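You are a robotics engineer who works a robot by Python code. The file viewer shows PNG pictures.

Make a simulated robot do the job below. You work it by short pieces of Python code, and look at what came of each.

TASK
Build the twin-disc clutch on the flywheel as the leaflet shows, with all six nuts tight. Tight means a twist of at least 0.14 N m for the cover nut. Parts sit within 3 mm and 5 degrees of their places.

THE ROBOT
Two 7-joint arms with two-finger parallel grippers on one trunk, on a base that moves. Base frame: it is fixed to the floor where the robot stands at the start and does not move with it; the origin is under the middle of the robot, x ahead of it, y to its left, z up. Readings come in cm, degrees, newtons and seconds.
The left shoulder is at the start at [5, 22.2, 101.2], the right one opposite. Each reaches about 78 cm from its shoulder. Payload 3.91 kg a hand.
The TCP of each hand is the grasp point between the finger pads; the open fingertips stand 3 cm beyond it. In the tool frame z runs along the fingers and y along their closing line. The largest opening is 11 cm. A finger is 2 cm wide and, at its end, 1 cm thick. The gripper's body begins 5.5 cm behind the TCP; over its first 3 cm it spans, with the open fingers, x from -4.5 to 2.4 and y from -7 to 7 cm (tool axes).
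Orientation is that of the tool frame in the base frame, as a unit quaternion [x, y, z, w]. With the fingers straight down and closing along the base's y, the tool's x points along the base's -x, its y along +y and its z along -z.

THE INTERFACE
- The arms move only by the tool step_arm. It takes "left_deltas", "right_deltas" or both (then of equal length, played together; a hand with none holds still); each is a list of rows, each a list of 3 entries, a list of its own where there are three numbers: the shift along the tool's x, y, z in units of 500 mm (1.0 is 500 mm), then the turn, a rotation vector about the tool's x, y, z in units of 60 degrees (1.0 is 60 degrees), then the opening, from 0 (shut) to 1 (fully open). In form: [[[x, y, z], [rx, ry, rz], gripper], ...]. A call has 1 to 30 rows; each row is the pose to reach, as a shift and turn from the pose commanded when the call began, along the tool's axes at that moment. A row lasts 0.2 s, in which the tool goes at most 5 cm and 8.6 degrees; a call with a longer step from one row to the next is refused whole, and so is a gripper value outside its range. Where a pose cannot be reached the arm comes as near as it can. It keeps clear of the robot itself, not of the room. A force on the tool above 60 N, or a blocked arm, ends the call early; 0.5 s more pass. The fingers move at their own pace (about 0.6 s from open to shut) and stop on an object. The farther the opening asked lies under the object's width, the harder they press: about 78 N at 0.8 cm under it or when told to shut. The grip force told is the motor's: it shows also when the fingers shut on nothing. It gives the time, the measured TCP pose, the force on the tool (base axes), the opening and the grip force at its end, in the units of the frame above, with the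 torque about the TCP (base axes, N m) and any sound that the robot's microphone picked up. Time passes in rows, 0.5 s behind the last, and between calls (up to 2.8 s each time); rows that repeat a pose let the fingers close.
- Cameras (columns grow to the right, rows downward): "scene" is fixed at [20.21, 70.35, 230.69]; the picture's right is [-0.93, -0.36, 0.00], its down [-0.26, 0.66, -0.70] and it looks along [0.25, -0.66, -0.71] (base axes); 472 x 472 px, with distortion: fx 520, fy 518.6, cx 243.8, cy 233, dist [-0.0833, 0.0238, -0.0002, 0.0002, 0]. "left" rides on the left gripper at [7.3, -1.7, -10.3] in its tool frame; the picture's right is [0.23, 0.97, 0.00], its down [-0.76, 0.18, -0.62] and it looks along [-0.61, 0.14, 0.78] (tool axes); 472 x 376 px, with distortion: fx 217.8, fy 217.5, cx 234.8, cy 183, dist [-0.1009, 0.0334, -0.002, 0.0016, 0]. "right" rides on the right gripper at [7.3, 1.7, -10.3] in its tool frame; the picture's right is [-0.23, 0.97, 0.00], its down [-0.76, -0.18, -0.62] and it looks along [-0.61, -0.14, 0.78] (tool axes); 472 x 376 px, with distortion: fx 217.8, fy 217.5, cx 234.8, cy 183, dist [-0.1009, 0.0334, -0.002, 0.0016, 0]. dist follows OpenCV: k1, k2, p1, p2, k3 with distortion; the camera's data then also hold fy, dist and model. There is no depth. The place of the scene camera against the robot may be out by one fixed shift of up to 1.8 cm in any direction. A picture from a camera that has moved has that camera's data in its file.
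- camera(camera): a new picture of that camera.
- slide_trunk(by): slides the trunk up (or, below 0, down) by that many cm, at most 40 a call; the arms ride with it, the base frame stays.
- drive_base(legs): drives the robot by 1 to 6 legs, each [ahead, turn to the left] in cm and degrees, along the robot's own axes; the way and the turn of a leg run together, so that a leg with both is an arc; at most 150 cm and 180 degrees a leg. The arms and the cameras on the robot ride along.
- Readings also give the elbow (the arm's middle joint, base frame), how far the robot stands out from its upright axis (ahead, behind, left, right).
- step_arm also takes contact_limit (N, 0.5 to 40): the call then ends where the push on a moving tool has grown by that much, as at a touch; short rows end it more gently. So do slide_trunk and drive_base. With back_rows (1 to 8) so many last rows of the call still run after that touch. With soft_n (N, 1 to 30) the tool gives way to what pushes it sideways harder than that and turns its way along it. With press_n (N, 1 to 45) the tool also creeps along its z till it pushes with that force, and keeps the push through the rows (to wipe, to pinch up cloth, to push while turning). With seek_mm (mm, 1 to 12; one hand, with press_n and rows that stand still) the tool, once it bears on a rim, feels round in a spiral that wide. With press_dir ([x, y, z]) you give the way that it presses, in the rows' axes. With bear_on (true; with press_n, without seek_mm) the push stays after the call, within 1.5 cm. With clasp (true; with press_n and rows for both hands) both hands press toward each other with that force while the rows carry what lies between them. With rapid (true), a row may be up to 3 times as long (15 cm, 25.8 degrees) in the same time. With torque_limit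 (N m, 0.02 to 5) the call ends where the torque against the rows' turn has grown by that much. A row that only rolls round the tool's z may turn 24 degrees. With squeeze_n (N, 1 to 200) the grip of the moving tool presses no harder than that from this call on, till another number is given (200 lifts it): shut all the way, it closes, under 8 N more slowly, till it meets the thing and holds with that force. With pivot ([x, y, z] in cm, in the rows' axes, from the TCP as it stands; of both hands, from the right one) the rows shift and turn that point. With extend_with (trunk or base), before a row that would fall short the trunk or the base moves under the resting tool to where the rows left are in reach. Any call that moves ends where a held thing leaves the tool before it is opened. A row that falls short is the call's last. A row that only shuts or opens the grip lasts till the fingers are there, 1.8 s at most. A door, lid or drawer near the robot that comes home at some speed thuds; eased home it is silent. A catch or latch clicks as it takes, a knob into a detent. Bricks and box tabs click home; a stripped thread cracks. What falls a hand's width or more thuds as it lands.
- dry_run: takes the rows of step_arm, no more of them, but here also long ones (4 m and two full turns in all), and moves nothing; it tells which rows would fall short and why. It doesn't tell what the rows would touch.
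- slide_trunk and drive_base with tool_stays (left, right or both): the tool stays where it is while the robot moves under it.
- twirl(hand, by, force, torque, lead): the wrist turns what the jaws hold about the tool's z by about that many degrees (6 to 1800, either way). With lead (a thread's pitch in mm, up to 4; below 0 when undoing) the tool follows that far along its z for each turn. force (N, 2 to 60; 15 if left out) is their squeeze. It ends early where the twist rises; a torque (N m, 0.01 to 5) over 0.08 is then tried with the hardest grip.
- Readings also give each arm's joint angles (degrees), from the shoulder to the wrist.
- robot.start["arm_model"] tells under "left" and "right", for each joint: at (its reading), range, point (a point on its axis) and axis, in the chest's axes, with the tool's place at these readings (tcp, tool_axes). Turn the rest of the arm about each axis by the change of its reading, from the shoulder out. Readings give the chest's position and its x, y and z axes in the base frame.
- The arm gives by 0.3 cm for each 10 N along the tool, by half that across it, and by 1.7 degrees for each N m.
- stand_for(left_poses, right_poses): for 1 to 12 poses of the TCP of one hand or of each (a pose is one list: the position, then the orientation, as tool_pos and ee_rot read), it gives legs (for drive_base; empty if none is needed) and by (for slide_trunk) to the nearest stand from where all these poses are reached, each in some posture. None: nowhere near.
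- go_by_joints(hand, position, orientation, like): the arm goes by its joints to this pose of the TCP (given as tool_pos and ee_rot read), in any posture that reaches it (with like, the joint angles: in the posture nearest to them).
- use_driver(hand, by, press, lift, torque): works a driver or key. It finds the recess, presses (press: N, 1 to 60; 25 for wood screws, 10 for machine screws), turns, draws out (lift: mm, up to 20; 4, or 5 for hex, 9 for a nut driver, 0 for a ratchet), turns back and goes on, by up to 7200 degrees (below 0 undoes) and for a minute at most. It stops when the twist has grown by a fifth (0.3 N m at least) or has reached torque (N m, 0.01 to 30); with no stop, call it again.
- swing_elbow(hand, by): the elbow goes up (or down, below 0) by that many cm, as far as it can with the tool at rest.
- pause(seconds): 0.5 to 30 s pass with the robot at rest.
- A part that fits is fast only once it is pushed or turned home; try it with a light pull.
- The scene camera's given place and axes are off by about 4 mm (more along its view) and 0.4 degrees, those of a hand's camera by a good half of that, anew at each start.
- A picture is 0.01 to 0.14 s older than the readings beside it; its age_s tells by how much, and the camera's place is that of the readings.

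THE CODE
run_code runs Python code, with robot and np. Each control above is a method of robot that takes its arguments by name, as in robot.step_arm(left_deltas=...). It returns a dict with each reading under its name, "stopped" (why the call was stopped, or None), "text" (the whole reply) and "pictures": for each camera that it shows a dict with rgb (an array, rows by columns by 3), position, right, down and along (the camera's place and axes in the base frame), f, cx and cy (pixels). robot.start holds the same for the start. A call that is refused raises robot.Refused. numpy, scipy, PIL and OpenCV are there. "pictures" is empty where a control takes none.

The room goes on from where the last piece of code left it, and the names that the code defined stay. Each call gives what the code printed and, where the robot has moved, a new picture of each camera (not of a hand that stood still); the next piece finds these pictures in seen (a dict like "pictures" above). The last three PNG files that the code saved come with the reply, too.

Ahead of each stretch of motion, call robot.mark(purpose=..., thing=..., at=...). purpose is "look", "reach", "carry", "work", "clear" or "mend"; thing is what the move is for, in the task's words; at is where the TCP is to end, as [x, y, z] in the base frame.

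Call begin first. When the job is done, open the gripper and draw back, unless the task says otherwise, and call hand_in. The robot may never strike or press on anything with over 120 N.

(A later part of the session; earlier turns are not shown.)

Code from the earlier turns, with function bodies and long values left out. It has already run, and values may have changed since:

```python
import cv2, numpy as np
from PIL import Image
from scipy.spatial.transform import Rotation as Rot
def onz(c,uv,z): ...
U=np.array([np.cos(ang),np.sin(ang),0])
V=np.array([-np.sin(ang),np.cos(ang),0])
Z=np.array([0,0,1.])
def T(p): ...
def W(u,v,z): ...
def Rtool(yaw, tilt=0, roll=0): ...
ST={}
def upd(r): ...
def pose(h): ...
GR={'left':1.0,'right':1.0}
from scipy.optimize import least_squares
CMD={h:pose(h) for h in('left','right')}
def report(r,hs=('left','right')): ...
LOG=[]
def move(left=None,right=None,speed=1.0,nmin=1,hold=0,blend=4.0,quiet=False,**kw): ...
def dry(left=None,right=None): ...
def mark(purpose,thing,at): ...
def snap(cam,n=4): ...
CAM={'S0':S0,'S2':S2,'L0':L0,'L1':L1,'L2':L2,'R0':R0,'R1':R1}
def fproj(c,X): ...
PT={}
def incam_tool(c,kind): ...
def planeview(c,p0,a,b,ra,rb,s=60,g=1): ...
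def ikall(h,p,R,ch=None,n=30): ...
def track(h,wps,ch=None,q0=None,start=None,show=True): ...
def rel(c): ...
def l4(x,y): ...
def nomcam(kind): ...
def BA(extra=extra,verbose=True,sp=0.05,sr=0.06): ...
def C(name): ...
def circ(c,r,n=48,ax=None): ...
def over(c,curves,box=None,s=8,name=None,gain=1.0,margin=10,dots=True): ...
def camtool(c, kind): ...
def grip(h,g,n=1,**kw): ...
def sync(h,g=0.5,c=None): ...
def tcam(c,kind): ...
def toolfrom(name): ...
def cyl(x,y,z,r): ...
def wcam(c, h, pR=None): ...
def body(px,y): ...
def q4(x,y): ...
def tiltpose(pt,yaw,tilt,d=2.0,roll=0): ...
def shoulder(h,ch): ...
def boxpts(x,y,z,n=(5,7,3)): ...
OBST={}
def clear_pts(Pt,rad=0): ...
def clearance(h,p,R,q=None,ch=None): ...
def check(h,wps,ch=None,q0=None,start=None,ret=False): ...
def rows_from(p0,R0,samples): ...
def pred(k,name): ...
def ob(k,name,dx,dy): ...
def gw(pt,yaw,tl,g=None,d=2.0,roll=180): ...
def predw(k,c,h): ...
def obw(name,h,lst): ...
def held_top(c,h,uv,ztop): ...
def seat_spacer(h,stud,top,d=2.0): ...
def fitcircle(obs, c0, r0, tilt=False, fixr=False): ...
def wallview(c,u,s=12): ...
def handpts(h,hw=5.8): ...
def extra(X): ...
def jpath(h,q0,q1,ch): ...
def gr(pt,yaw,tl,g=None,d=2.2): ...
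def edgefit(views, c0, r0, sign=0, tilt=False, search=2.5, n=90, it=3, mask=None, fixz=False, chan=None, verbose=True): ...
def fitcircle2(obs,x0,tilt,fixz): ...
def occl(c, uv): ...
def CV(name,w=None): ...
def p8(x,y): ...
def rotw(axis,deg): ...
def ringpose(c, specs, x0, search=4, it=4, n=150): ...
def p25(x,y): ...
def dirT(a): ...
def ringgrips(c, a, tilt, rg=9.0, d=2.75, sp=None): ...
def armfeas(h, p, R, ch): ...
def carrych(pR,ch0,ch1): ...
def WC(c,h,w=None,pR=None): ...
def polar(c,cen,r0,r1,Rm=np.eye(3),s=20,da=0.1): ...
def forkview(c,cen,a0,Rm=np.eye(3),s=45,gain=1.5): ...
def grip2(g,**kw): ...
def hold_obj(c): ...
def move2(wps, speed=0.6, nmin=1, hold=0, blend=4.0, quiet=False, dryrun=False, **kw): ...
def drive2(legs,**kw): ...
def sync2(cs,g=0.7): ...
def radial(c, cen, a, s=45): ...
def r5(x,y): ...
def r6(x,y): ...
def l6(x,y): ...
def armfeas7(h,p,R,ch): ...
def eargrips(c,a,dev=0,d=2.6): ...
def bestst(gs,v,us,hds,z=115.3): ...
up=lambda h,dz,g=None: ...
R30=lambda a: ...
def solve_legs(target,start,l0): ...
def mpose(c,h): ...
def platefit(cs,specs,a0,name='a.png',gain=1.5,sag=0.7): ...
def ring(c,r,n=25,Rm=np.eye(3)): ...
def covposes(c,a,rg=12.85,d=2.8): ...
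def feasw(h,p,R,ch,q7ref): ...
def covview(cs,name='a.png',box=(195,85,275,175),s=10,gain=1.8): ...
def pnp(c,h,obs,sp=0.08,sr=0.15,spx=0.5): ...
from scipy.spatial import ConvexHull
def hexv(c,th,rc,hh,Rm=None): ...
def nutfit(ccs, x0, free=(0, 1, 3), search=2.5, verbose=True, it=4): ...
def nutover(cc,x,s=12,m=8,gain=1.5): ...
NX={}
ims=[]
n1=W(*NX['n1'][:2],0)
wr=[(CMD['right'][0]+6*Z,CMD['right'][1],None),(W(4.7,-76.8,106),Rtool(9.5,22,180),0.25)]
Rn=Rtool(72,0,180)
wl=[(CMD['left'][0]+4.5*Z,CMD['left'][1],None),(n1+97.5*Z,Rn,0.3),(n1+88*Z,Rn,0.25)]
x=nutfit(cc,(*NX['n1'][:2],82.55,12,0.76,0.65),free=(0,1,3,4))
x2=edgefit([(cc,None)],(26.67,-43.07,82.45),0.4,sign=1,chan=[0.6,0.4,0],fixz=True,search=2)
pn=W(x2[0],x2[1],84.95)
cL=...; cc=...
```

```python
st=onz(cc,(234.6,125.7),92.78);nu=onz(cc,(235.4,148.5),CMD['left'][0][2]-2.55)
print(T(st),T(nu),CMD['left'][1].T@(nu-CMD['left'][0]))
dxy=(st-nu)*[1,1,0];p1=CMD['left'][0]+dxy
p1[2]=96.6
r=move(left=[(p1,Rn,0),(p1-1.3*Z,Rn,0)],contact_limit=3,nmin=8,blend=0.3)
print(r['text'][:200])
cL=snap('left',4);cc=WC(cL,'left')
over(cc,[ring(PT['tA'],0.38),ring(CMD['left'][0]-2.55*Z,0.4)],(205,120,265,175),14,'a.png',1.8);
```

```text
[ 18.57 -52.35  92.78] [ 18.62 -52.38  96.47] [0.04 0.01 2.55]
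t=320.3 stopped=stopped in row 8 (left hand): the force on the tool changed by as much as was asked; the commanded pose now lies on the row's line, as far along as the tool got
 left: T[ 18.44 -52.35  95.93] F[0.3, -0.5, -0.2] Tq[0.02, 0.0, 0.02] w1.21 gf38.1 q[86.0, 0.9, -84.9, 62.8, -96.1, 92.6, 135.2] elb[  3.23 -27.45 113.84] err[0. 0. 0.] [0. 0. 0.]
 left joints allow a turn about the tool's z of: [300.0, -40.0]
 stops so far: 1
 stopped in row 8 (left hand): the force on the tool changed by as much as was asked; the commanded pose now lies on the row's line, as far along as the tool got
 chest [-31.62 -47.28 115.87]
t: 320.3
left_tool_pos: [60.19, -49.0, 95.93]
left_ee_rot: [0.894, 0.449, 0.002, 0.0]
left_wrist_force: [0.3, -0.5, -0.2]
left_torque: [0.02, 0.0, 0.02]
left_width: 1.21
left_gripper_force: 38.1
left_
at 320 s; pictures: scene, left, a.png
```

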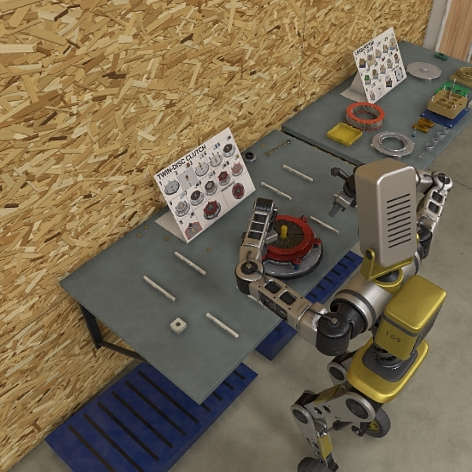

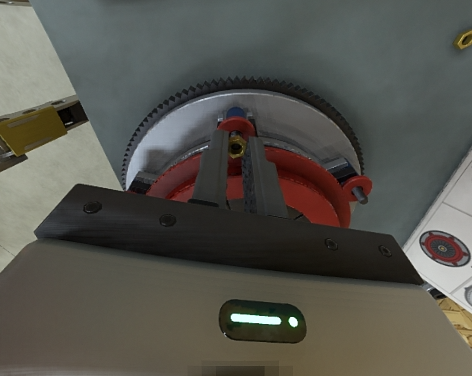

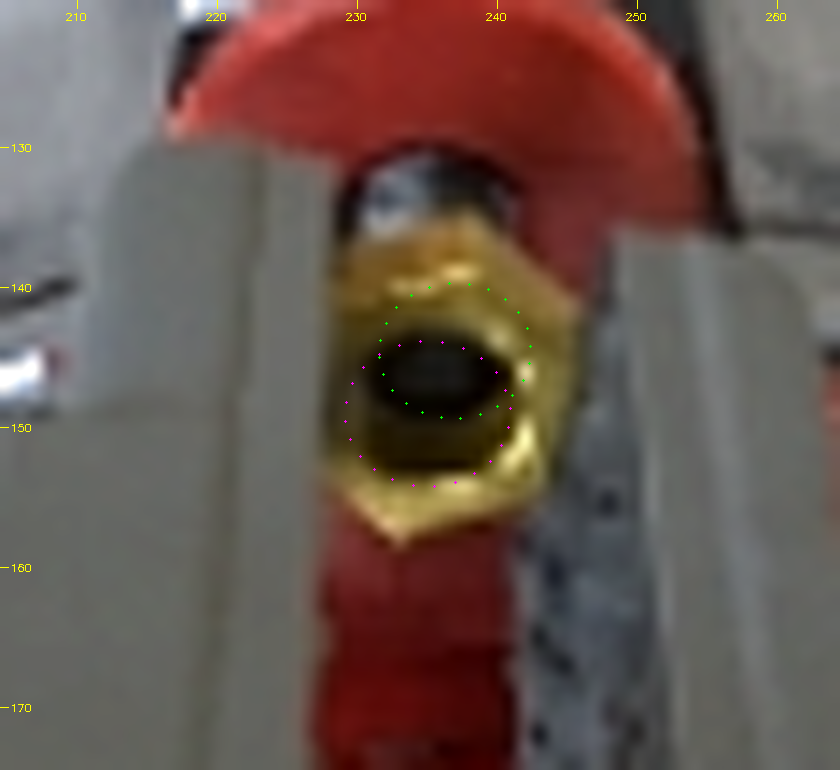

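```python
def spin(h,deg,press=5,step=20,axis_pt=None,**kw):
    # roll about the tool's own z under a light push
    n=int(np.ceil(abs(deg)/step));rows=[[[0,0,0],[0,0,0],GR[h]]]*2+[[[0,0,0],[0,0,deg*(i+1)/n/60],GR[h]] for i in range(n)]
    if press: kw['press_n']=press
    r=upd(robot.step_arm(**{h+'_deltas':rows},**kw));LOG.append(r['text']);CMD[h]=pose(h);report(r,[h]);return r
mark('work','first nut',PT['tA']+1.8*Z)
r=spin('left',200,5,torque_limit=0.15) if False else spin('left',200,5)
print(r['text'])
cL=snap('left',4);cc=WC(cL,'left')
over(cc,[ring(PT['tA'],0.38),ring(CMD['left'][0]-2.55*Z,0.4)],(205,120,265,175),14,'a.png',1.8);
```

```text
t=323.2 stopped=None
 left: T[ 18.57 -52.35  94.97] F[2.4, 0.1, 3.1] Tq[0.05, -0.07, 0.03] w1.21 gf38.4 q[87.3, 1.0, -89.6, 62.5, -92.8, 89.0, -65.2] elb[  3.51 -27.41 114.33] err[0. 0. 0.] [0. 0. 0.]
 left joints allow a turn about the tool's z of: [100.0, -240.0]
 stops so far: 1
 chest [-31.63 -47.27 115.87]
t: 323.2
left_tool_pos: [60.31, -49.04, 94.97]
left_ee_rot: [-0.284, 0.959, -0.001, 0.002]
left_wrist_force: [2.4, 0.1, 3.1]
left_torque: [0.05, -0.07, 0.03]
left_width: 1.21
left_gripper_force: 38.4
left_joint angles: [87.3, 1.0, -89.6, 62.5, -92.8, 89.0, -65.2]
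left_elbow: [54.04, -20.59, 114.33]
right_tool_pos: [39.38, -67.68, 106.19]
right_ee_rot: [0.978, -0.08, 0.19, 0.015]
right_wrist_force: [-0.6, -0.2, 0.4]
right_torque: [-0.02, 0.0, 0.0]
right_width: 2.74
right_gripper_force: 0.0
right_joint angles: [84.0, 79.4, -64.7, 132.2, -92.3, 88.6, 41.4]
right_elbow: [8.07, -80.38, 115.86]
left joints allow a turn about the tool's z of: [100.0, -240.0]
trunk travel left (down, up): [-40.0, 8.3]
robot x, y, heading: [14.43, -28.05, -20.2]
stands out: [56.2, 29.3, 29.3, 57.6]
chest position: [14.39, -28.14, 115.87]
chest axes: [[0.9386, -0.345, 0.0003], [0.345, 0.9386, -0.0001], [-0.0002, 0.0002, 1.0]]
stops so far: 1
at 323 s; pictures: scene, left, a.png
```

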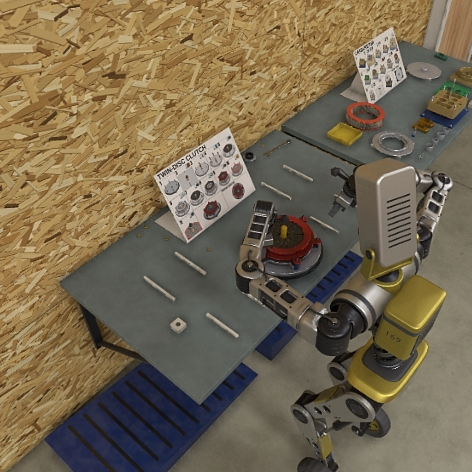

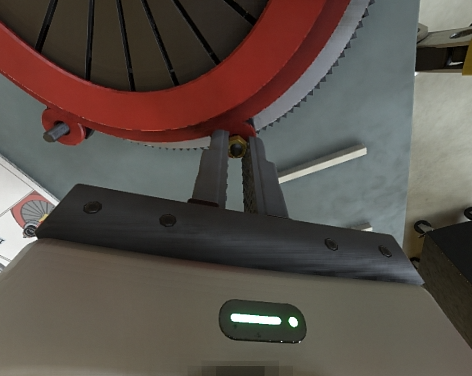

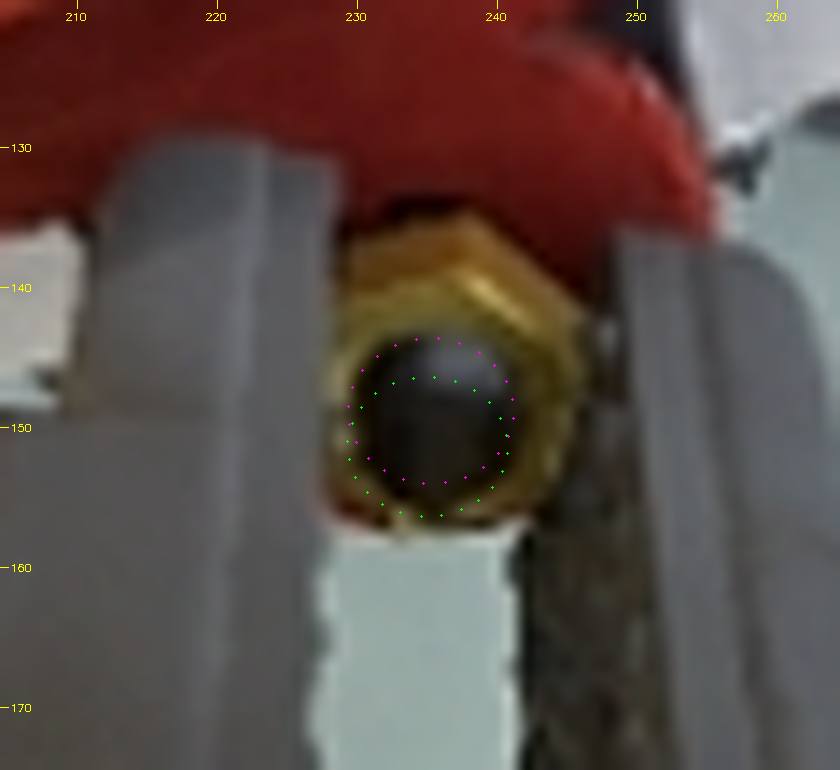

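```python
r=upd(robot.twirl(hand='left',by=1500,force=15,torque=0.22,lead=1.25));LOG.append(r['text']);CMD['left']=pose('left');GR['left']=ST['left_width']/11
print(r['text']);report(r,['left'])
cL=snap('left',4);cc=WC(cL,'left')
over(cc,[ring(PT['tA'],0.38),ring(PT['tA']-1.33*Z,1.5)],(200,120,270,180),12,'a.png',1.8);
```

```text
t: 386.0
left_tool_pos: [60.32, -49.1, 94.51]
left_ee_rot: [0.398, 0.917, -0.007, 0.001]
left_wrist_force: [-0.9, 0.1, 0.7]
left_mean force: [0.03, -0.21, 0.05]
left_torque: [0.01, 0.0, 0.02]
left_width: 2.14
left_gripper_force: 0.2
left_joint angles: [88.2, 1.3, -92.0, 62.7, -90.3, 86.6, -145.3]
left_elbow: [54.17, -20.32, 114.76]
right_tool_pos: [39.4, -67.69, 106.2]
right_ee_rot: [0.978, -0.08, 0.19, 0.015]
right_wrist_force: [-0.5, 0.2, 0.0]
right_mean force: [-0.06, -0.33, -0.06]
right_torque: [-0.05, 0.01, -0.01]
right_width: 2.74
right_gripper_force: 0.0
right_joint angles: [84.0, 79.4, -64.7, 132.2, -92.3, 88.6, 41.4]
right_elbow: [8.07, -80.38, 115.86]
trunk travel left (down, up): [-40.0, 8.3]
robot x, y, heading: [14.42, -28.04, -20.2]
stands out: [55.0, 29.3, 29.3, 57.7]
chest position: [14.4, -28.15, 115.88]
chest axes: [[0.9386, -0.3449, 0.0], [0.3449, 0.9386, 0.0], [0.0, 0.0, 1.0]]
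stops so far: 1
fingers rolled: 1160.0
strokes: 7
t=386.0 stopped=None
 left: T[ 18.6  -52.4   94.51] F[-0.9, 0.1, 0.7] Tq[0.01, 0.0, 0.02] w2.14 gf0.2 q[88.2, 1.3, -92.0, 62.7, -90.3, 86.6, -145.3] elb[  3.55 -27.11 114.76] err[0. 0. 0.] [0. 0. 0.]
 left_mean force: [0.03, -0.21, 0.05]
 right_mean force: [-0.06, -0.33, -0.06]
 stops so far: 1
 fingers rolled: 1160.0
 strokes: 7
 chest [-31.62 -47.28 115.88]
at 386 s; pictures: scene, left, a.png
```

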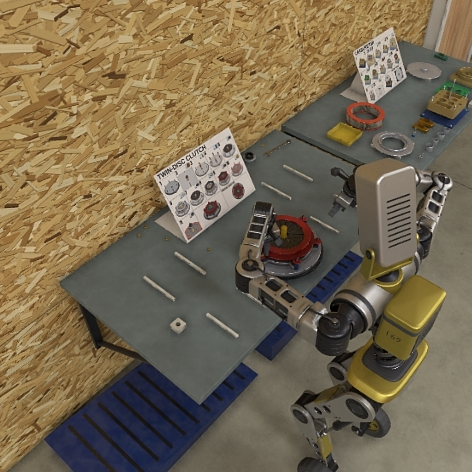

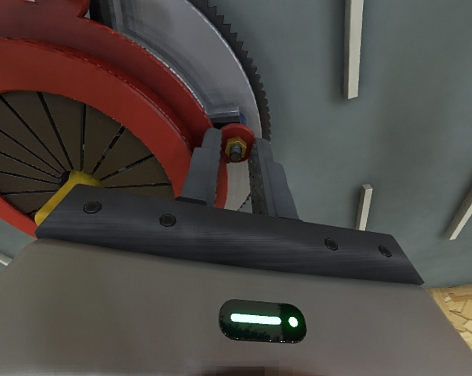

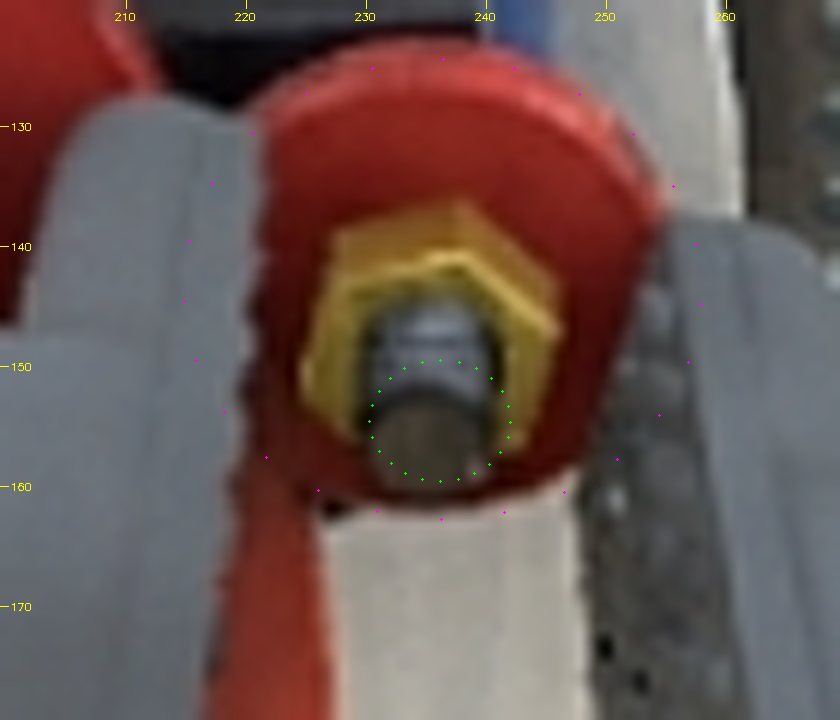

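```python
print({k:v for k,v in r.items() if k not in('text','pictures') and not k.startswith(('left_','right_'))})
cR=snap('right',4)
ccR=WC(cR,'right',pR=mpose(cR,'right'))
ims=[]
for k in('tD','tE','tF'):
    q=fproj(ccR,PT[k][None]-1*Z)[0].round().astype(int);q=np.clip(q,20,[452,356])
    ims.append(over(ccR,[ring(PT[k],0.38),ring(PT[k]-1.33*Z,1.5),ring(PT[k]-2.02*Z,0.87)],(q[0]-20,q[1]-20,q[0]+20,q[1]+20),12,None,2.0))
Image.fromarray(np.hstack(ims)).save('a.png')
# nut and ear heights from the stud top in the same view
def zalong(cc,uv,base_pt):
    s=least_squares(lambda x:(fproj(cc,(base_pt+x[0]*Z)[None])[0]-uv),[0.]);return s.x[0],s.fun
st=onz(cc,(235.0,156.5),92.78)
print('stud',T(st),'nut top',zalong(cc,(235.3,149.7),st))
for z in(91.2,91.35,91.5):
    x=edgefit([(cc,None)],(*T(st)[:2],z),1.45,sign=-1,chan=[1,-1,0],fixz=True,search=3)
```

```text
{'stopped': None, 't': 386.0, 'trunk travel left (down, up)': [-40.0, 8.3], 'robot x, y, heading': [14.42, -28.04, -20.2], 'stands out': [55.0, 29.3, 29.3, 57.7], 'chest position': [14.4, -28.15, 115.88], 'chest axes': [[0.9386, -0.3449, 0.0], [0.3449, 0.9386, 0.0], [0.0, 0.0, 1.0]], 'stops so far': 1, 'fingers rolled': 1160.0, 'strokes': 7}
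stud [ 18.68 -52.46  92.78] nut top (np.float64(-0.8806822175805402), array([-0.14, -0.  ]))
c [ 18.62 -52.47  91.2 ] r 1.57 lean [-0. -0.] med 0.031 [33]
c [ 18.54 -52.48  91.35] r 1.56 lean [-0. -0.] med 0.032 [34]
c [ 18.46 -52.42  91.5 ] r 1.54 lean [-0. -0.] med 0.026 [32]
at 386 s; pictures: a.png
```

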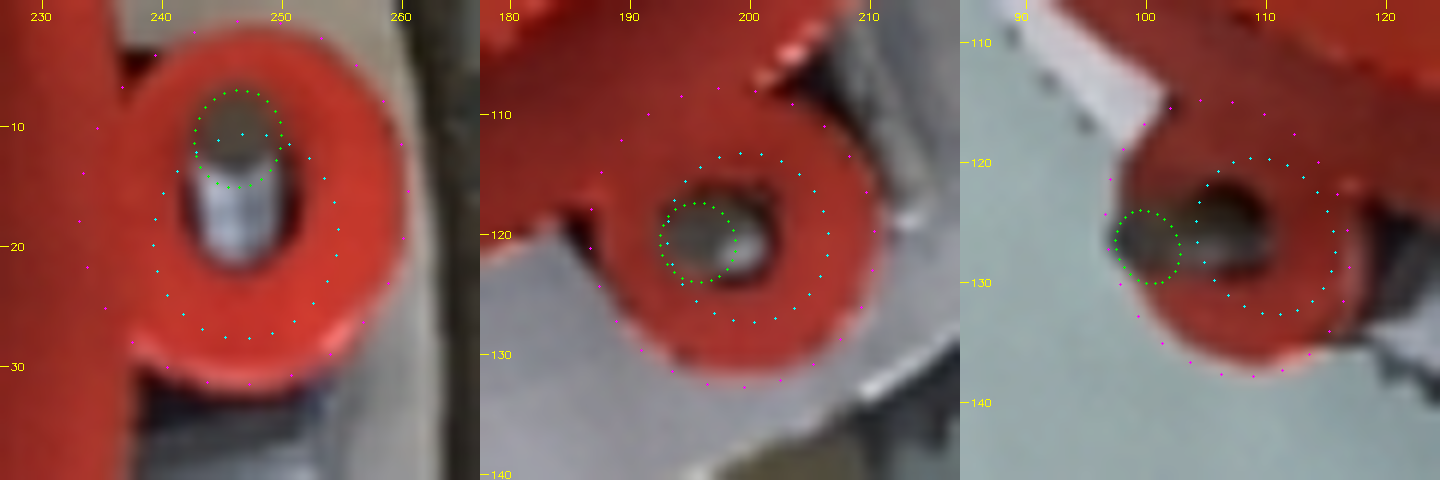

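```python
def tw(h,by,torque=0.22,force=15,lead=1.25):
    r=upd(robot.twirl(hand=h,by=by,force=force,torque=torque,lead=lead));LOG.append(r['text']);CMD[h]=pose(h);GR[h]=ST[h+'_width']/11
    report(r,[h]);return r
r=tw('left',540)
cL=snap('left',4);cc=WC(cL,'left')
over(cc,[ring(PT['tA'],0.38),ring(PT['tA']-1.5*Z,1.5)],(200,120,270,180),12,'a.png',1.8);
```

```text
t=461.1 stopped=the force on the tool changed by as much as was asked; the commanded pose is now the measured one
 left: T[ 18.57 -52.4   95.44] F[-0.1, -0.2, 2.6] Tq[-0.05, 0.09, -0.03] w11.0 gf0.1 q[89.7, 1.6, -92.0, 63.5, -89.2, 87.0, 64.9] elb[  4.06 -27.12 115.4 ] err[0. 0. 0.] [0. 0. 0.]
 stops so far: 1
 fingers rolled: 514.0
 strokes: 5
 chest [-31.52 -47.36 115.51]
at 461 s; pictures: scene, left, a.png
```

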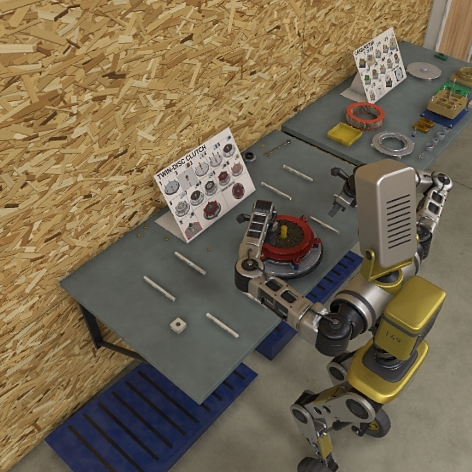

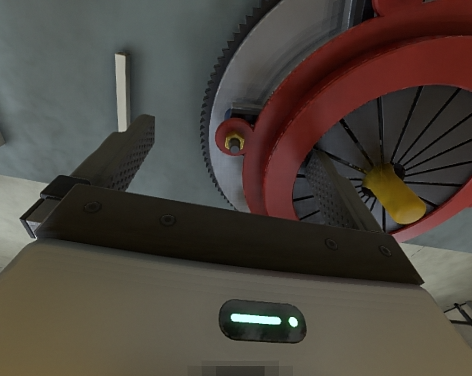

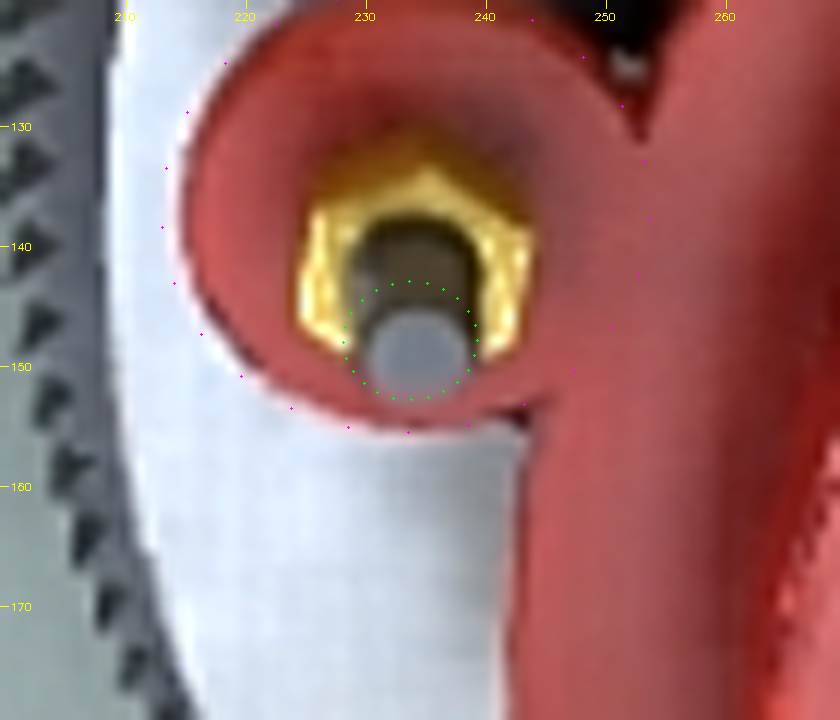

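```python
print(r['text'])
cR=snap('right',4)
ccR=WC(cR,'right',pR=mpose(cR,'right'))
ims=[]
for k in('tD','tE','tF'):
    q=fproj(ccR,PT[k][None]-1*Z)[0].round().astype(int);q=np.clip(q,20,[452,356])
    ims.append(over(ccR,[ring(PT[k],0.38),ring(PT[k]-1.33*Z,1.5),ring(PT[k]-2.02*Z,0.87)],(q[0]-20,q[1]-20,q[0]+20,q[1]+20),12,None,2.0))
Image.fromarray(np.hstack(ims)).save('a.png')
st=onz(cc,(234.3,149.2),92.78)
print('stud',T(st),'nut top',zalong(cc,(234.2,142.6),st))
p,R=pose('left');print('yaw',np.degrees(np.arctan2(R[:,0]@V,R[:,0]@U)),[T(p+R@[0,s*5.5,3]) for s in(1,-1)])
over(cc,[],(180,60,472,260),4,'b.png',1.6);
```

```text
t: 461.1
left_tool_pos: [60.3, -49.09, 95.44]
left_ee_rot: [0.989, -0.15, 0.003, 0.01]
left_wrist_force: [-0.1, -0.2, 2.6]
left_torque: [-0.05, 0.09, -0.03]
left_width: 11.0
left_gripper_force: 0.1
left_joint angles: [89.7, 1.6, -92.0, 63.5, -89.2, 87.0, 64.9]
left_elbow: [54.65, -20.49, 115.4]
right_tool_pos: [39.37, -67.69, 106.21]
right_ee_rot: [0.978, -0.08, 0.19, 0.015]
right_wrist_force: [1.3, -0.6, -0.7]
right_torque: [0.01, 0.05, -0.02]
right_width: 2.74
right_gripper_force: 0.0
right_joint angles: [84.2, 79.3, -64.4, 132.0, -92.0, 89.0, 41.4]
right_elbow: [8.19, -80.72, 115.61]
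trunk travel left (down, up): [-39.8, 8.5]
robot x, y, heading: [14.42, -28.04, -20.2]
stands out: [60.1, 29.3, 29.3, 57.6]
chest position: [14.46, -28.26, 115.51]
chest axes: [[0.9386, -0.345, 0.0002], [0.345, 0.9386, -0.0001], [-0.0002, 0.0001, 1.0]]
stops so far: 1
stopped: the force on the tool changed by as much as was asked; the commanded pose is now the measured one
fingers rolled: 514.0
strokes: 5
stud [ 18.51 -52.41  92.78] nut top (np.float64(-0.9637253317628477), array([-0.16,  0.01]))
yaw 1.447998327882079 [array([ 18.74, -57.95,  92.54]), array([ 18.46, -46.96,  92.34])]
at 461 s; pictures: a.png, b.png
```

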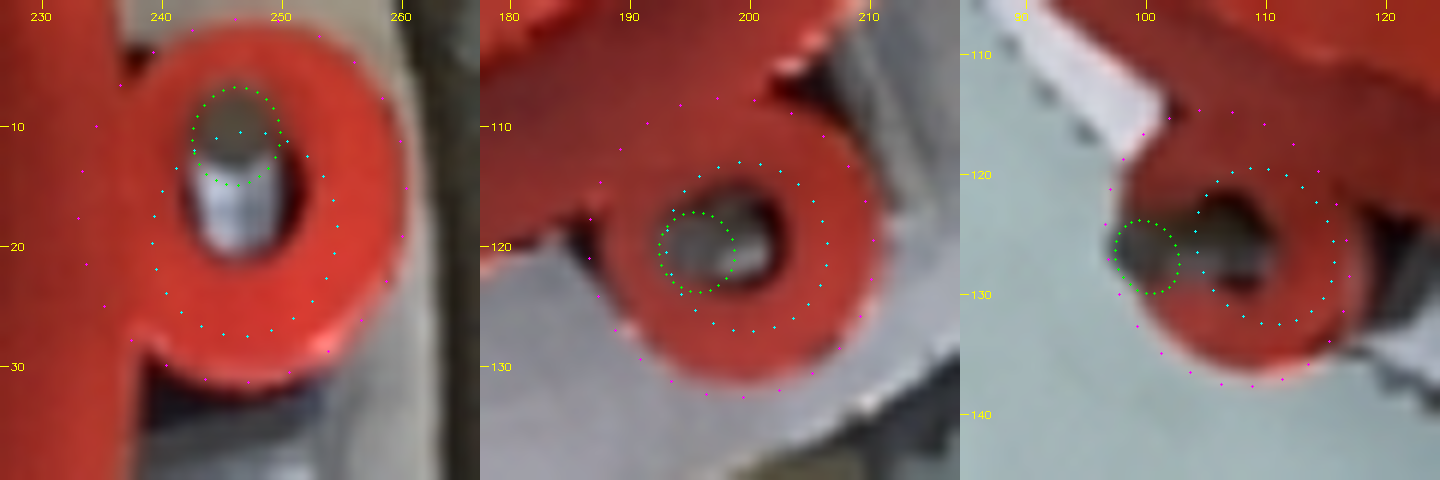

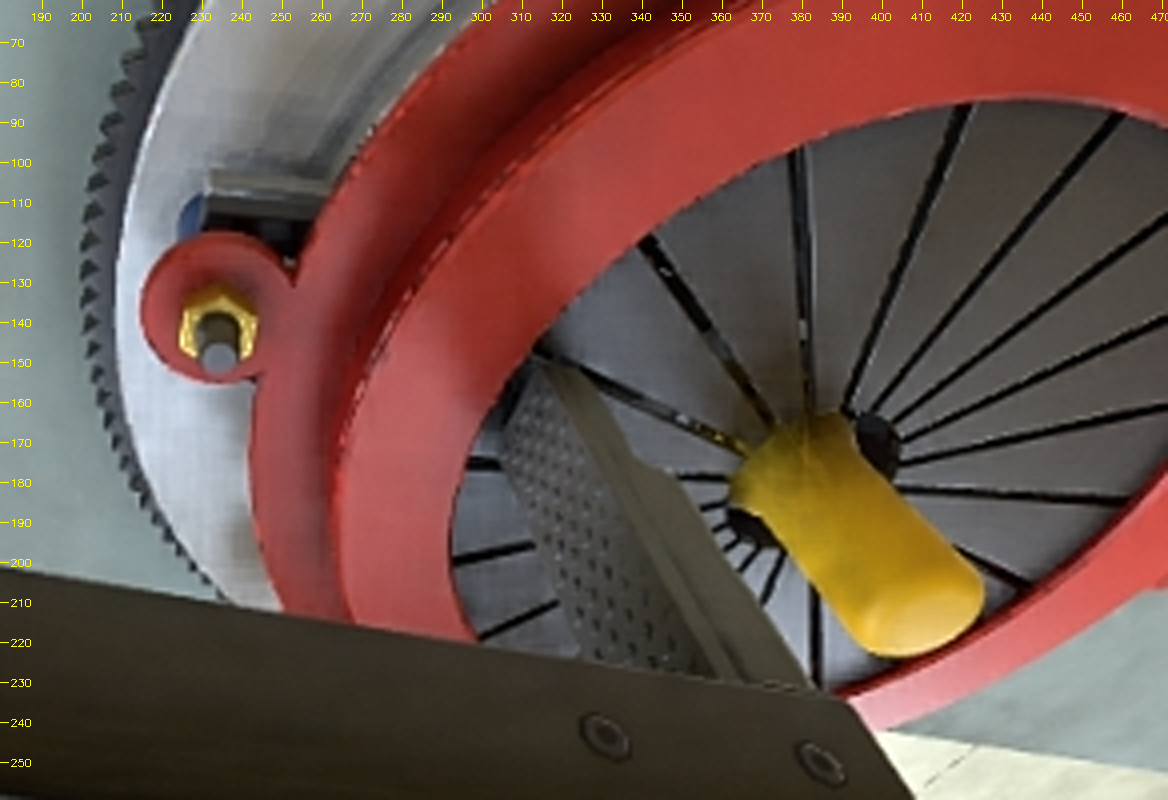

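```python
def hexang(cc,c,name=None):
    # direction of the corners of a bright hexagonal top face, from its 6-fold term
    g=cc['rgb'].astype(np.float32)@np.array([0,1,-0.5],np.float32);t=np.radians(np.arange(0,360,3.));z=0
    for r_ in(0.64,0.68,0.72):
        q=fproj(cc,c+r_*(np.outer(np.cos(t),U)+np.outer(np.sin(t),V))).astype(np.float32)
        v=cv2.remap(g,q[None,:,0].copy(),q[None,:,1].copy(),cv2.INTER_CUBIC)[0];z=z+(v*np.exp(6j*t)).mean()
    return np.degrees(np.angle(z))/6%60,abs(z)
nt=onz(cc,(234.2,142.6),91.85);print(T(nt),hexang(cc,nt))
Image.fromarray(planeview(cc,nt,U,-V,(-1.5,1.5),(-1.5,1.5),150,0)).save('a.png')
mark('mend','first nut',PT['tA']+1.75*Z)
pA=W(18.56,-52.40,0);Rn=Rtool(8,0,180)
r=move(left=[(pA+96.8*Z,Rn,1.0)],nmin=2,quiet=True)
r=grip('left',0.19)
r=move(left=[(pA+94.5*Z,Rn,0.19)],contact_limit=4,nmin=4)
```

```text
[ 18.53 -52.42  91.85] (np.float64(7.833494015656586), np.float64(18.418881846503417))
t=465.6 stopped=None
 left: T[ 18.47 -52.3   96.69] F[0.4, -0.7, 0.9] Tq[-0.01, -0.02, -0.01] w2.11 gf0.2 q[91.1, 0.7, -91.6, 62.4, -88.2, 89.3, 71.3] elb[  3.74 -27.78 116.26] err[-0.06  0.12 -0.11] [0.12 0.1  0.14]
 left_mean force: [-0.06, 0.16, 0.01]
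 right_mean force: [0.1, -0.02, -0.03]
 left joints allow a turn about the tool's z of: [240.0, -100.0]
 stops so far: 1
 chest [-31.5  -47.36 115.51]
t=467.0 stopped=None
 left: T[ 18.46 -52.38  94.35] F[-0.2, 0.3, 0.9] Tq[0.0, 0.01, 0.02] w2.11 gf0.1 q[89.0, 0.8, -92.9, 62.5, -89.5, 87.2, 71.3] elb[  3.86 -27.49 114.98] err[-0.09  0.05 -0.15] [0.24 0.09 0.14]
 left joints allow a turn about the tool's z of: [240.0, -100.0]
 stops so far: 1
 chest [-31.5  -47.36 115.51]
at 467 s; pictures: scene, left, a.png
```

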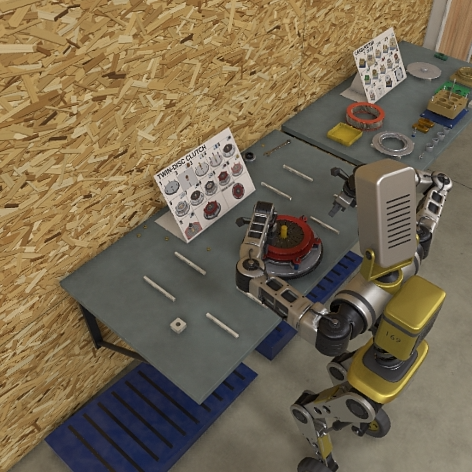

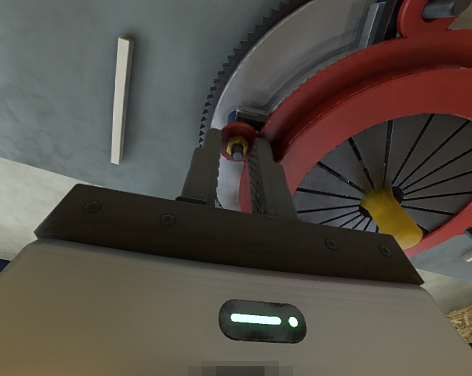

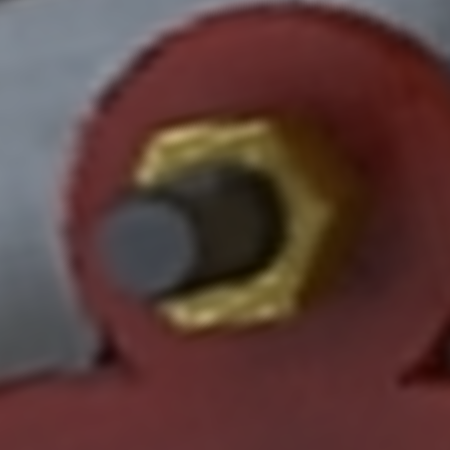

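```python
cL=snap('left',4);cc=WC(cL,'left')
over(cc,[ring(CMD['left'][0]-1.6*Z,0.38),ring(CMD['left'][0]-2.55*Z,0.75)],(205,125,265,175),12,'a.png',1.8);
r=grip('left',0,squeeze_n=200)
def turn(h,deg,step,tl,hold=0,**kw):
    n=int(np.ceil(abs(deg)/step));q0=ST[h+'_joint angles'][6];R0=pose(h)[1]
    rows=[[[0,0,0],[0,0,deg*(i+1)/n/60],GR[h]] for i in range(n)]
    if tl: kw['torque_limit']=tl
    r=upd(robot.step_arm(**{h+'_deltas':rows},**kw));LOG.append(r['text'])
    p,R=pose(h);CMD[h]=(CMD[h][0],R if r['stopped'] else CMD[h][1]@Rot.from_rotvec([0,0,np.radians(deg)]).as_matrix())
    print('turned %.1f'%((q0-ST[h+'_joint angles'][6])*(1 if h=='left' else -1)),'Tq',r[h+'_torque'],'F',r[h+'_wrist_force'],'w',r[h+'_width'],'T',T(p),'J7',ST[h+'_joint angles'][6],r['stopped'])
    return r
r=turn('left',40,2,0.2)
```

```text
t=467.9 stopped=None
 left: T[ 18.32 -52.44  94.44] F[0.1, -1.6, 0.2] Tq[-0.17, -0.06, -0.19] w1.19 gf78.5 q[89.0, 0.9, -92.9, 62.6, -89.5, 87.0, 71.1] elb[  3.86 -27.49 114.98] err[-0.24  0.03 -0.06] [ 0.01  0.11 -0.21]
 left_mean force: [-0.02, -0.96, 0.44]
 right_mean force: [0.13, 0.0, 0.2]
 left joints allow a turn about the tool's z of: [240.0, -100.0]
 stops so far: 1
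 chest [-31.51 -47.38 115.51]
turned 2.7 Tq [-0.02, 0.12, -0.14] F [-0.1, -1.6, -0.1] w 1.17 T [ 18.33 -52.44  94.44] J7 68.4 stopped in row 3 (left hand): the torque grew by the amount asked; the commanded pose is now the measured one
at 469 s; pictures: scene, left, a.png
```

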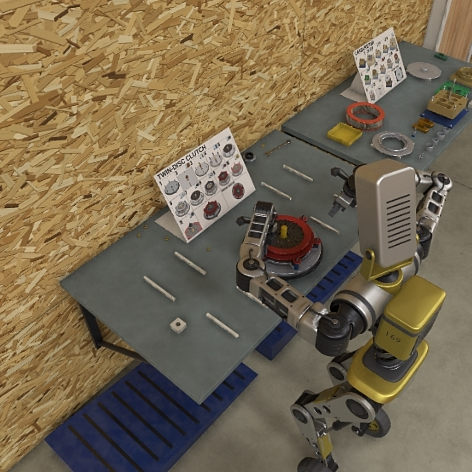

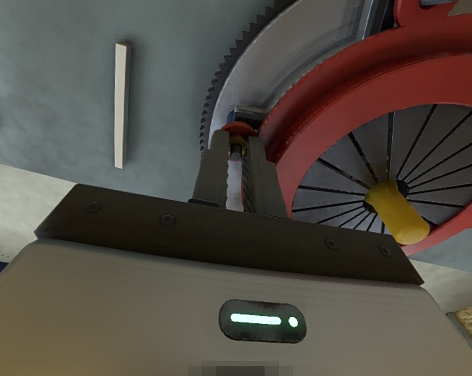

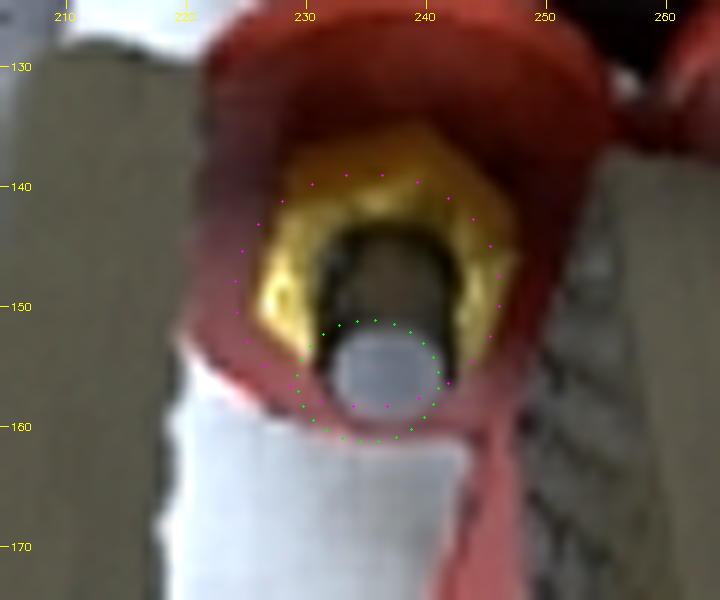

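```python
c_=robot.camera(camera='left');print([k for k in c_ if k!='pictures'],c_['text'][:600])
r=turn('left',30,1,0.36)
print(r['text'][:420])
cL=snap('left',4);cc=WC(cL,'left')
over(cc,[],(205,125,265,175),12,'a.png',2.2);
```

```text
['stopped', 'text', 'taken'] taken
turned 9.6 Tq [0.14, -0.05, 0.02] F [0.4, -0.9, 0.0] w 1.19 T [ 18.34 -52.42  94.44] J7 58.8 stopped in row 12 (left hand): the torque grew by the amount asked; the commanded pose is now the measured one
t: 473.2
left_tool_pos: [60.07, -49.03, 94.44]
left_ee_rot: [0.98, -0.199, -0.002, -0.002]
left_wrist_force: [0.4, -0.9, 0.0]
left_torque: [0.14, -0.05, 0.02]
left_width: 1.19
left_gripper_force: 78.0
left_joint angles: [88.9, 0.7, -92.8, 62.2, -89.4, 87.3, 58.8]
left_elbow: [54.07, -20.97, 115.18]
right_tool_pos: [39.39, -67.69, 106.2]
right_ee_rot: [0.978, -0.079, 0.191, 0.015]
right_wrist_force: [0.1, -0.1, -0.4]
at 473 s; pictures: scene, left, a.png
```

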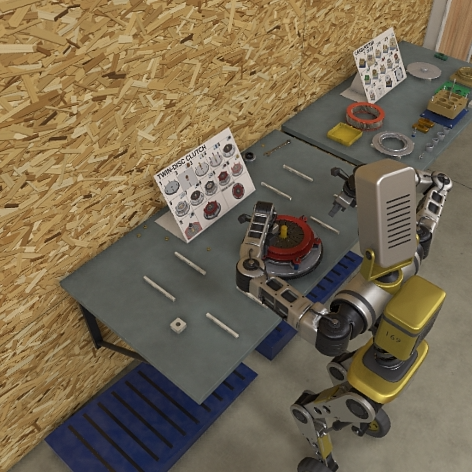

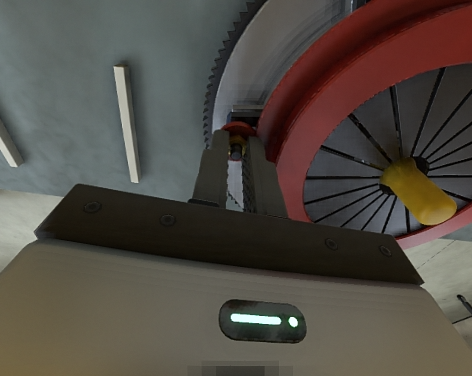

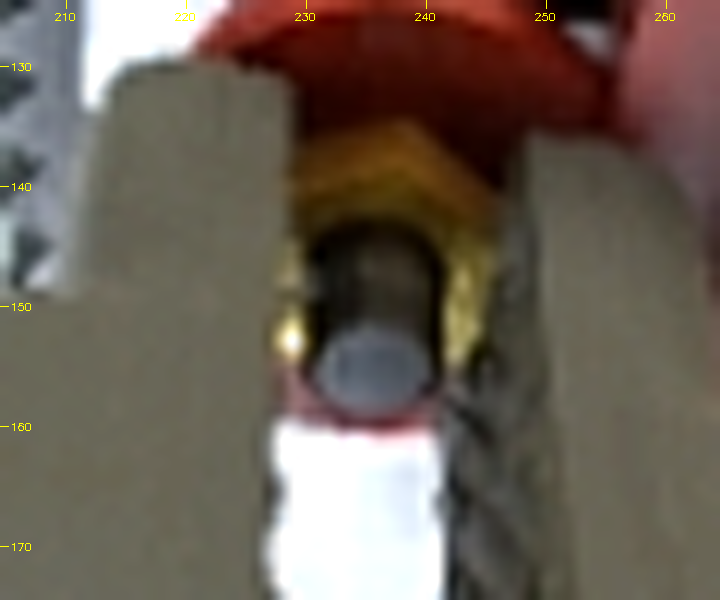

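```python
nt=W(18.5,-52.41,91.85)
a_=planeview(cc,nt,U,-V,(-1.5,1.5),(-1.5,1.5),150,0)
r=turn('left',5,1,0.45)
cL=snap('left',4);cc=WC(cL,'left')
b_=planeview(cc,nt,U,-V,(-1.5,1.5),(-1.5,1.5),150,0)
Image.fromarray(np.clip(np.hstack([a_,b_])*2.5,0,255).astype(np.uint8)).save('a.png')
```

```text
turned 4.1 Tq [-0.02, 0.1, 0.4] F [0.6, 0.7, 0.5] w 1.19 T [ 18.33 -52.41  94.44] J7 54.7 None
at 475 s; pictures: scene, left, a.png
```

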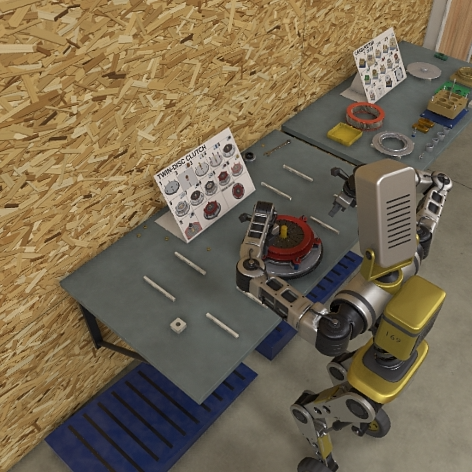

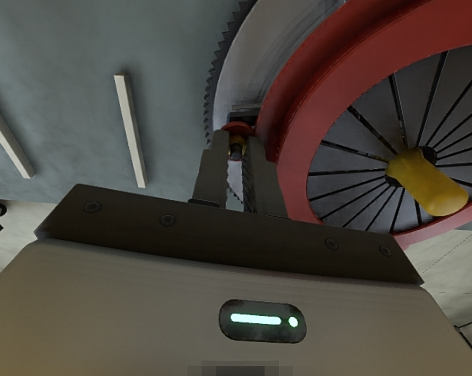

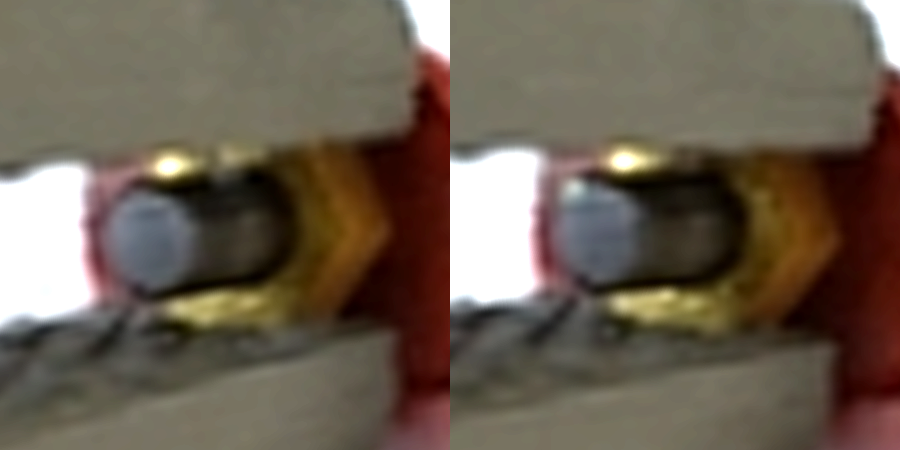

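```python
mark('clear','first nut',CMD['left'][0])
r=grip('left',0.19);CMD['left']=(CMD['left'][0],pose('left')[1])
print(list(CAM.keys()))
for k in('n2','n3','n4','n5','n6','bear'):
    L=[]
    for nm in CAM:
        c=C(nm)
        if c['rgb'].shape[0]!=376: continue
        d=PT[k]-np.array(c['position']);dep=d@np.array(c['along'])
        if dep<5: continue
        q=fproj(c,PT[k][None])[0]
        if 5<q[0]<467 and 5<q[1]<371 and not occl(c,q[None])[0] and dep/np.linalg.norm(d)>0.55: L.append((round(np.linalg.norm(d),1),round(np.degrees(np.arcsin(-d[2]/np.linalg.norm(d)))),nm))
    print(k,sorted(L)[:5])
```

```text
t=475.7 stopped=None
 left: T[ 18.33 -52.42  94.44] F[-1.2, -0.4, 0.2] Tq[0.04, 0.03, -0.02] w2.1 gf0.2 q[89.0, 0.7, -92.8, 62.2, -89.5, 87.3, 54.1] elb[  3.66 -27.76 115.18] err[-0.23  0.05 -0.06] [-0.02 -0.12  0.3 ]
 left_mean force: [-0.1, -0.18, -0.12]
 right_mean force: [0.35, 0.07, -0.14]
 left joints allow a turn about the tool's z of: [220.0, -110.0]
 stops so far: 1
 chest [-31.5  -47.36 115.51]
['S0', 'S2', 'L0', 'L1', 'L2', 'R0', 'R1', 'L3', 'L4', 'L6', 'L8', 'L9', 'L11', 'L14', 'L16', 'L17', 'L18', 'L19', 'R2', 'L20', 'L22', 'L23', 'L25', 'L26', 'L28', 'L29', 'S5', 'R3', 'S6', 'R4', 'R5', 'R6', 'R8', 'R9', 'R10', 'L30', 'L31', 'R12', 'R13', 'R14', 'L33', 'L35', 'L36', 'R19', 'L40', 'R23', 'L43', 'R26', 'R15', 'R11', 'R16']
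n2 [(np.float64(35.0), 59, 'L17'), (np.float64(37.5), 74, 'L29'), (np.float64(40.2), 33, 'L6'), (np.float64(40.2), 45, 'L16'), (np.float64(45.0), 42, 'L11')]
n3 [(np.float64(33.4), 60, 'L18'), (np.float64(33.5), 60, 'L19'), (np.float64(44.5), 33, 'L2'), (np.float64(46.7), 40, 'L17'), (np.float64(53.3), 32, 'L16')]
n4 [(np.float64(25.5), 63, 'L20'), (np.float64(34.3), 58, 'L18'), (np.float64(34.3), 58, 'L19'), (np.float64(54.2), 27, 'L2'), (np.float64(55.7), 32, 'L17')]
n5 [(np.float64(28.2), 54, 'L20'), (np.float64(36.7), 52, 'L18'), (np.float64(36.8), 52, 'L19'), (np.float64(52.6), 27, 'L2'), (np.float64(55.9), 32, 'L17')]
n6 [(np.float64(47.6), 62, 'R5'), (np.float64(79.8), 50, 'R4'), (np.float64(81.8), 49, 'R3'), (np.float64(116.8), 32, 'R2')]
bear [(np.float64(45.8), 60, 'R5'), (np.float64(75.6), 52, 'R4'), (np.float64(78.9), 49, 'R3'), (np.float64(112.1), 32, 'R2')]
at 476 s; pictures: scene, left
```

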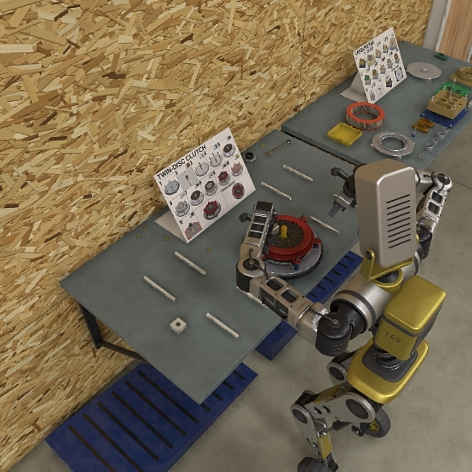

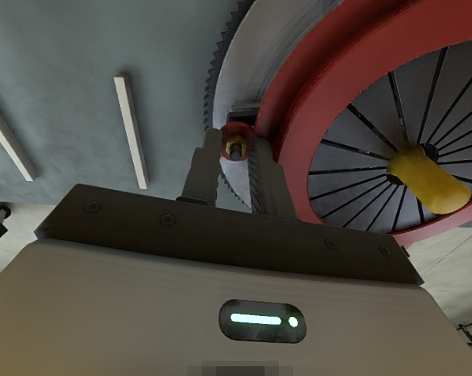

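```python
ims=[]
for k,nm in(('n3','L18'),('n3','L19'),('n4','L20'),('n4','L18'),('n5','L20'),('n5','L18'),('n6','R5')):
    c=C(nm);pt=PT[k].copy();pt[2]=82.47
    im=planeview(c,pt,U,-V,(-1.4,1.4),(-1.4,1.4),95,0);cv2.putText(im,k+nm,(3,14),0,0.5,(255,255,0),1);ims.append(im)
    print(k,nm,hexang(c,pt))
Image.fromarray(np.hstack(ims)).save('a.png')
```

```text
n3 L18 (np.float64(59.930310080397554), np.float64(8.126005664191124))
n3 L19 (np.float64(1.4041372916604828), np.float64(7.782126162512345))
n4 L20 (np.float64(8.917217584378964), np.float64(9.73886100043121))
n4 L18 (np.float64(7.6938330259759615), np.float64(4.828520547543558))
n5 L20 (np.float64(57.54744796622222), np.float64(7.333593636161223))
n5 L18 (np.float64(0.5488287770027561), np.float64(5.843364697500172))
n6 R5 (np.float64(31.998541901351164), np.float64(4.107062072990503))
at 476 s; pictures: a.png
```

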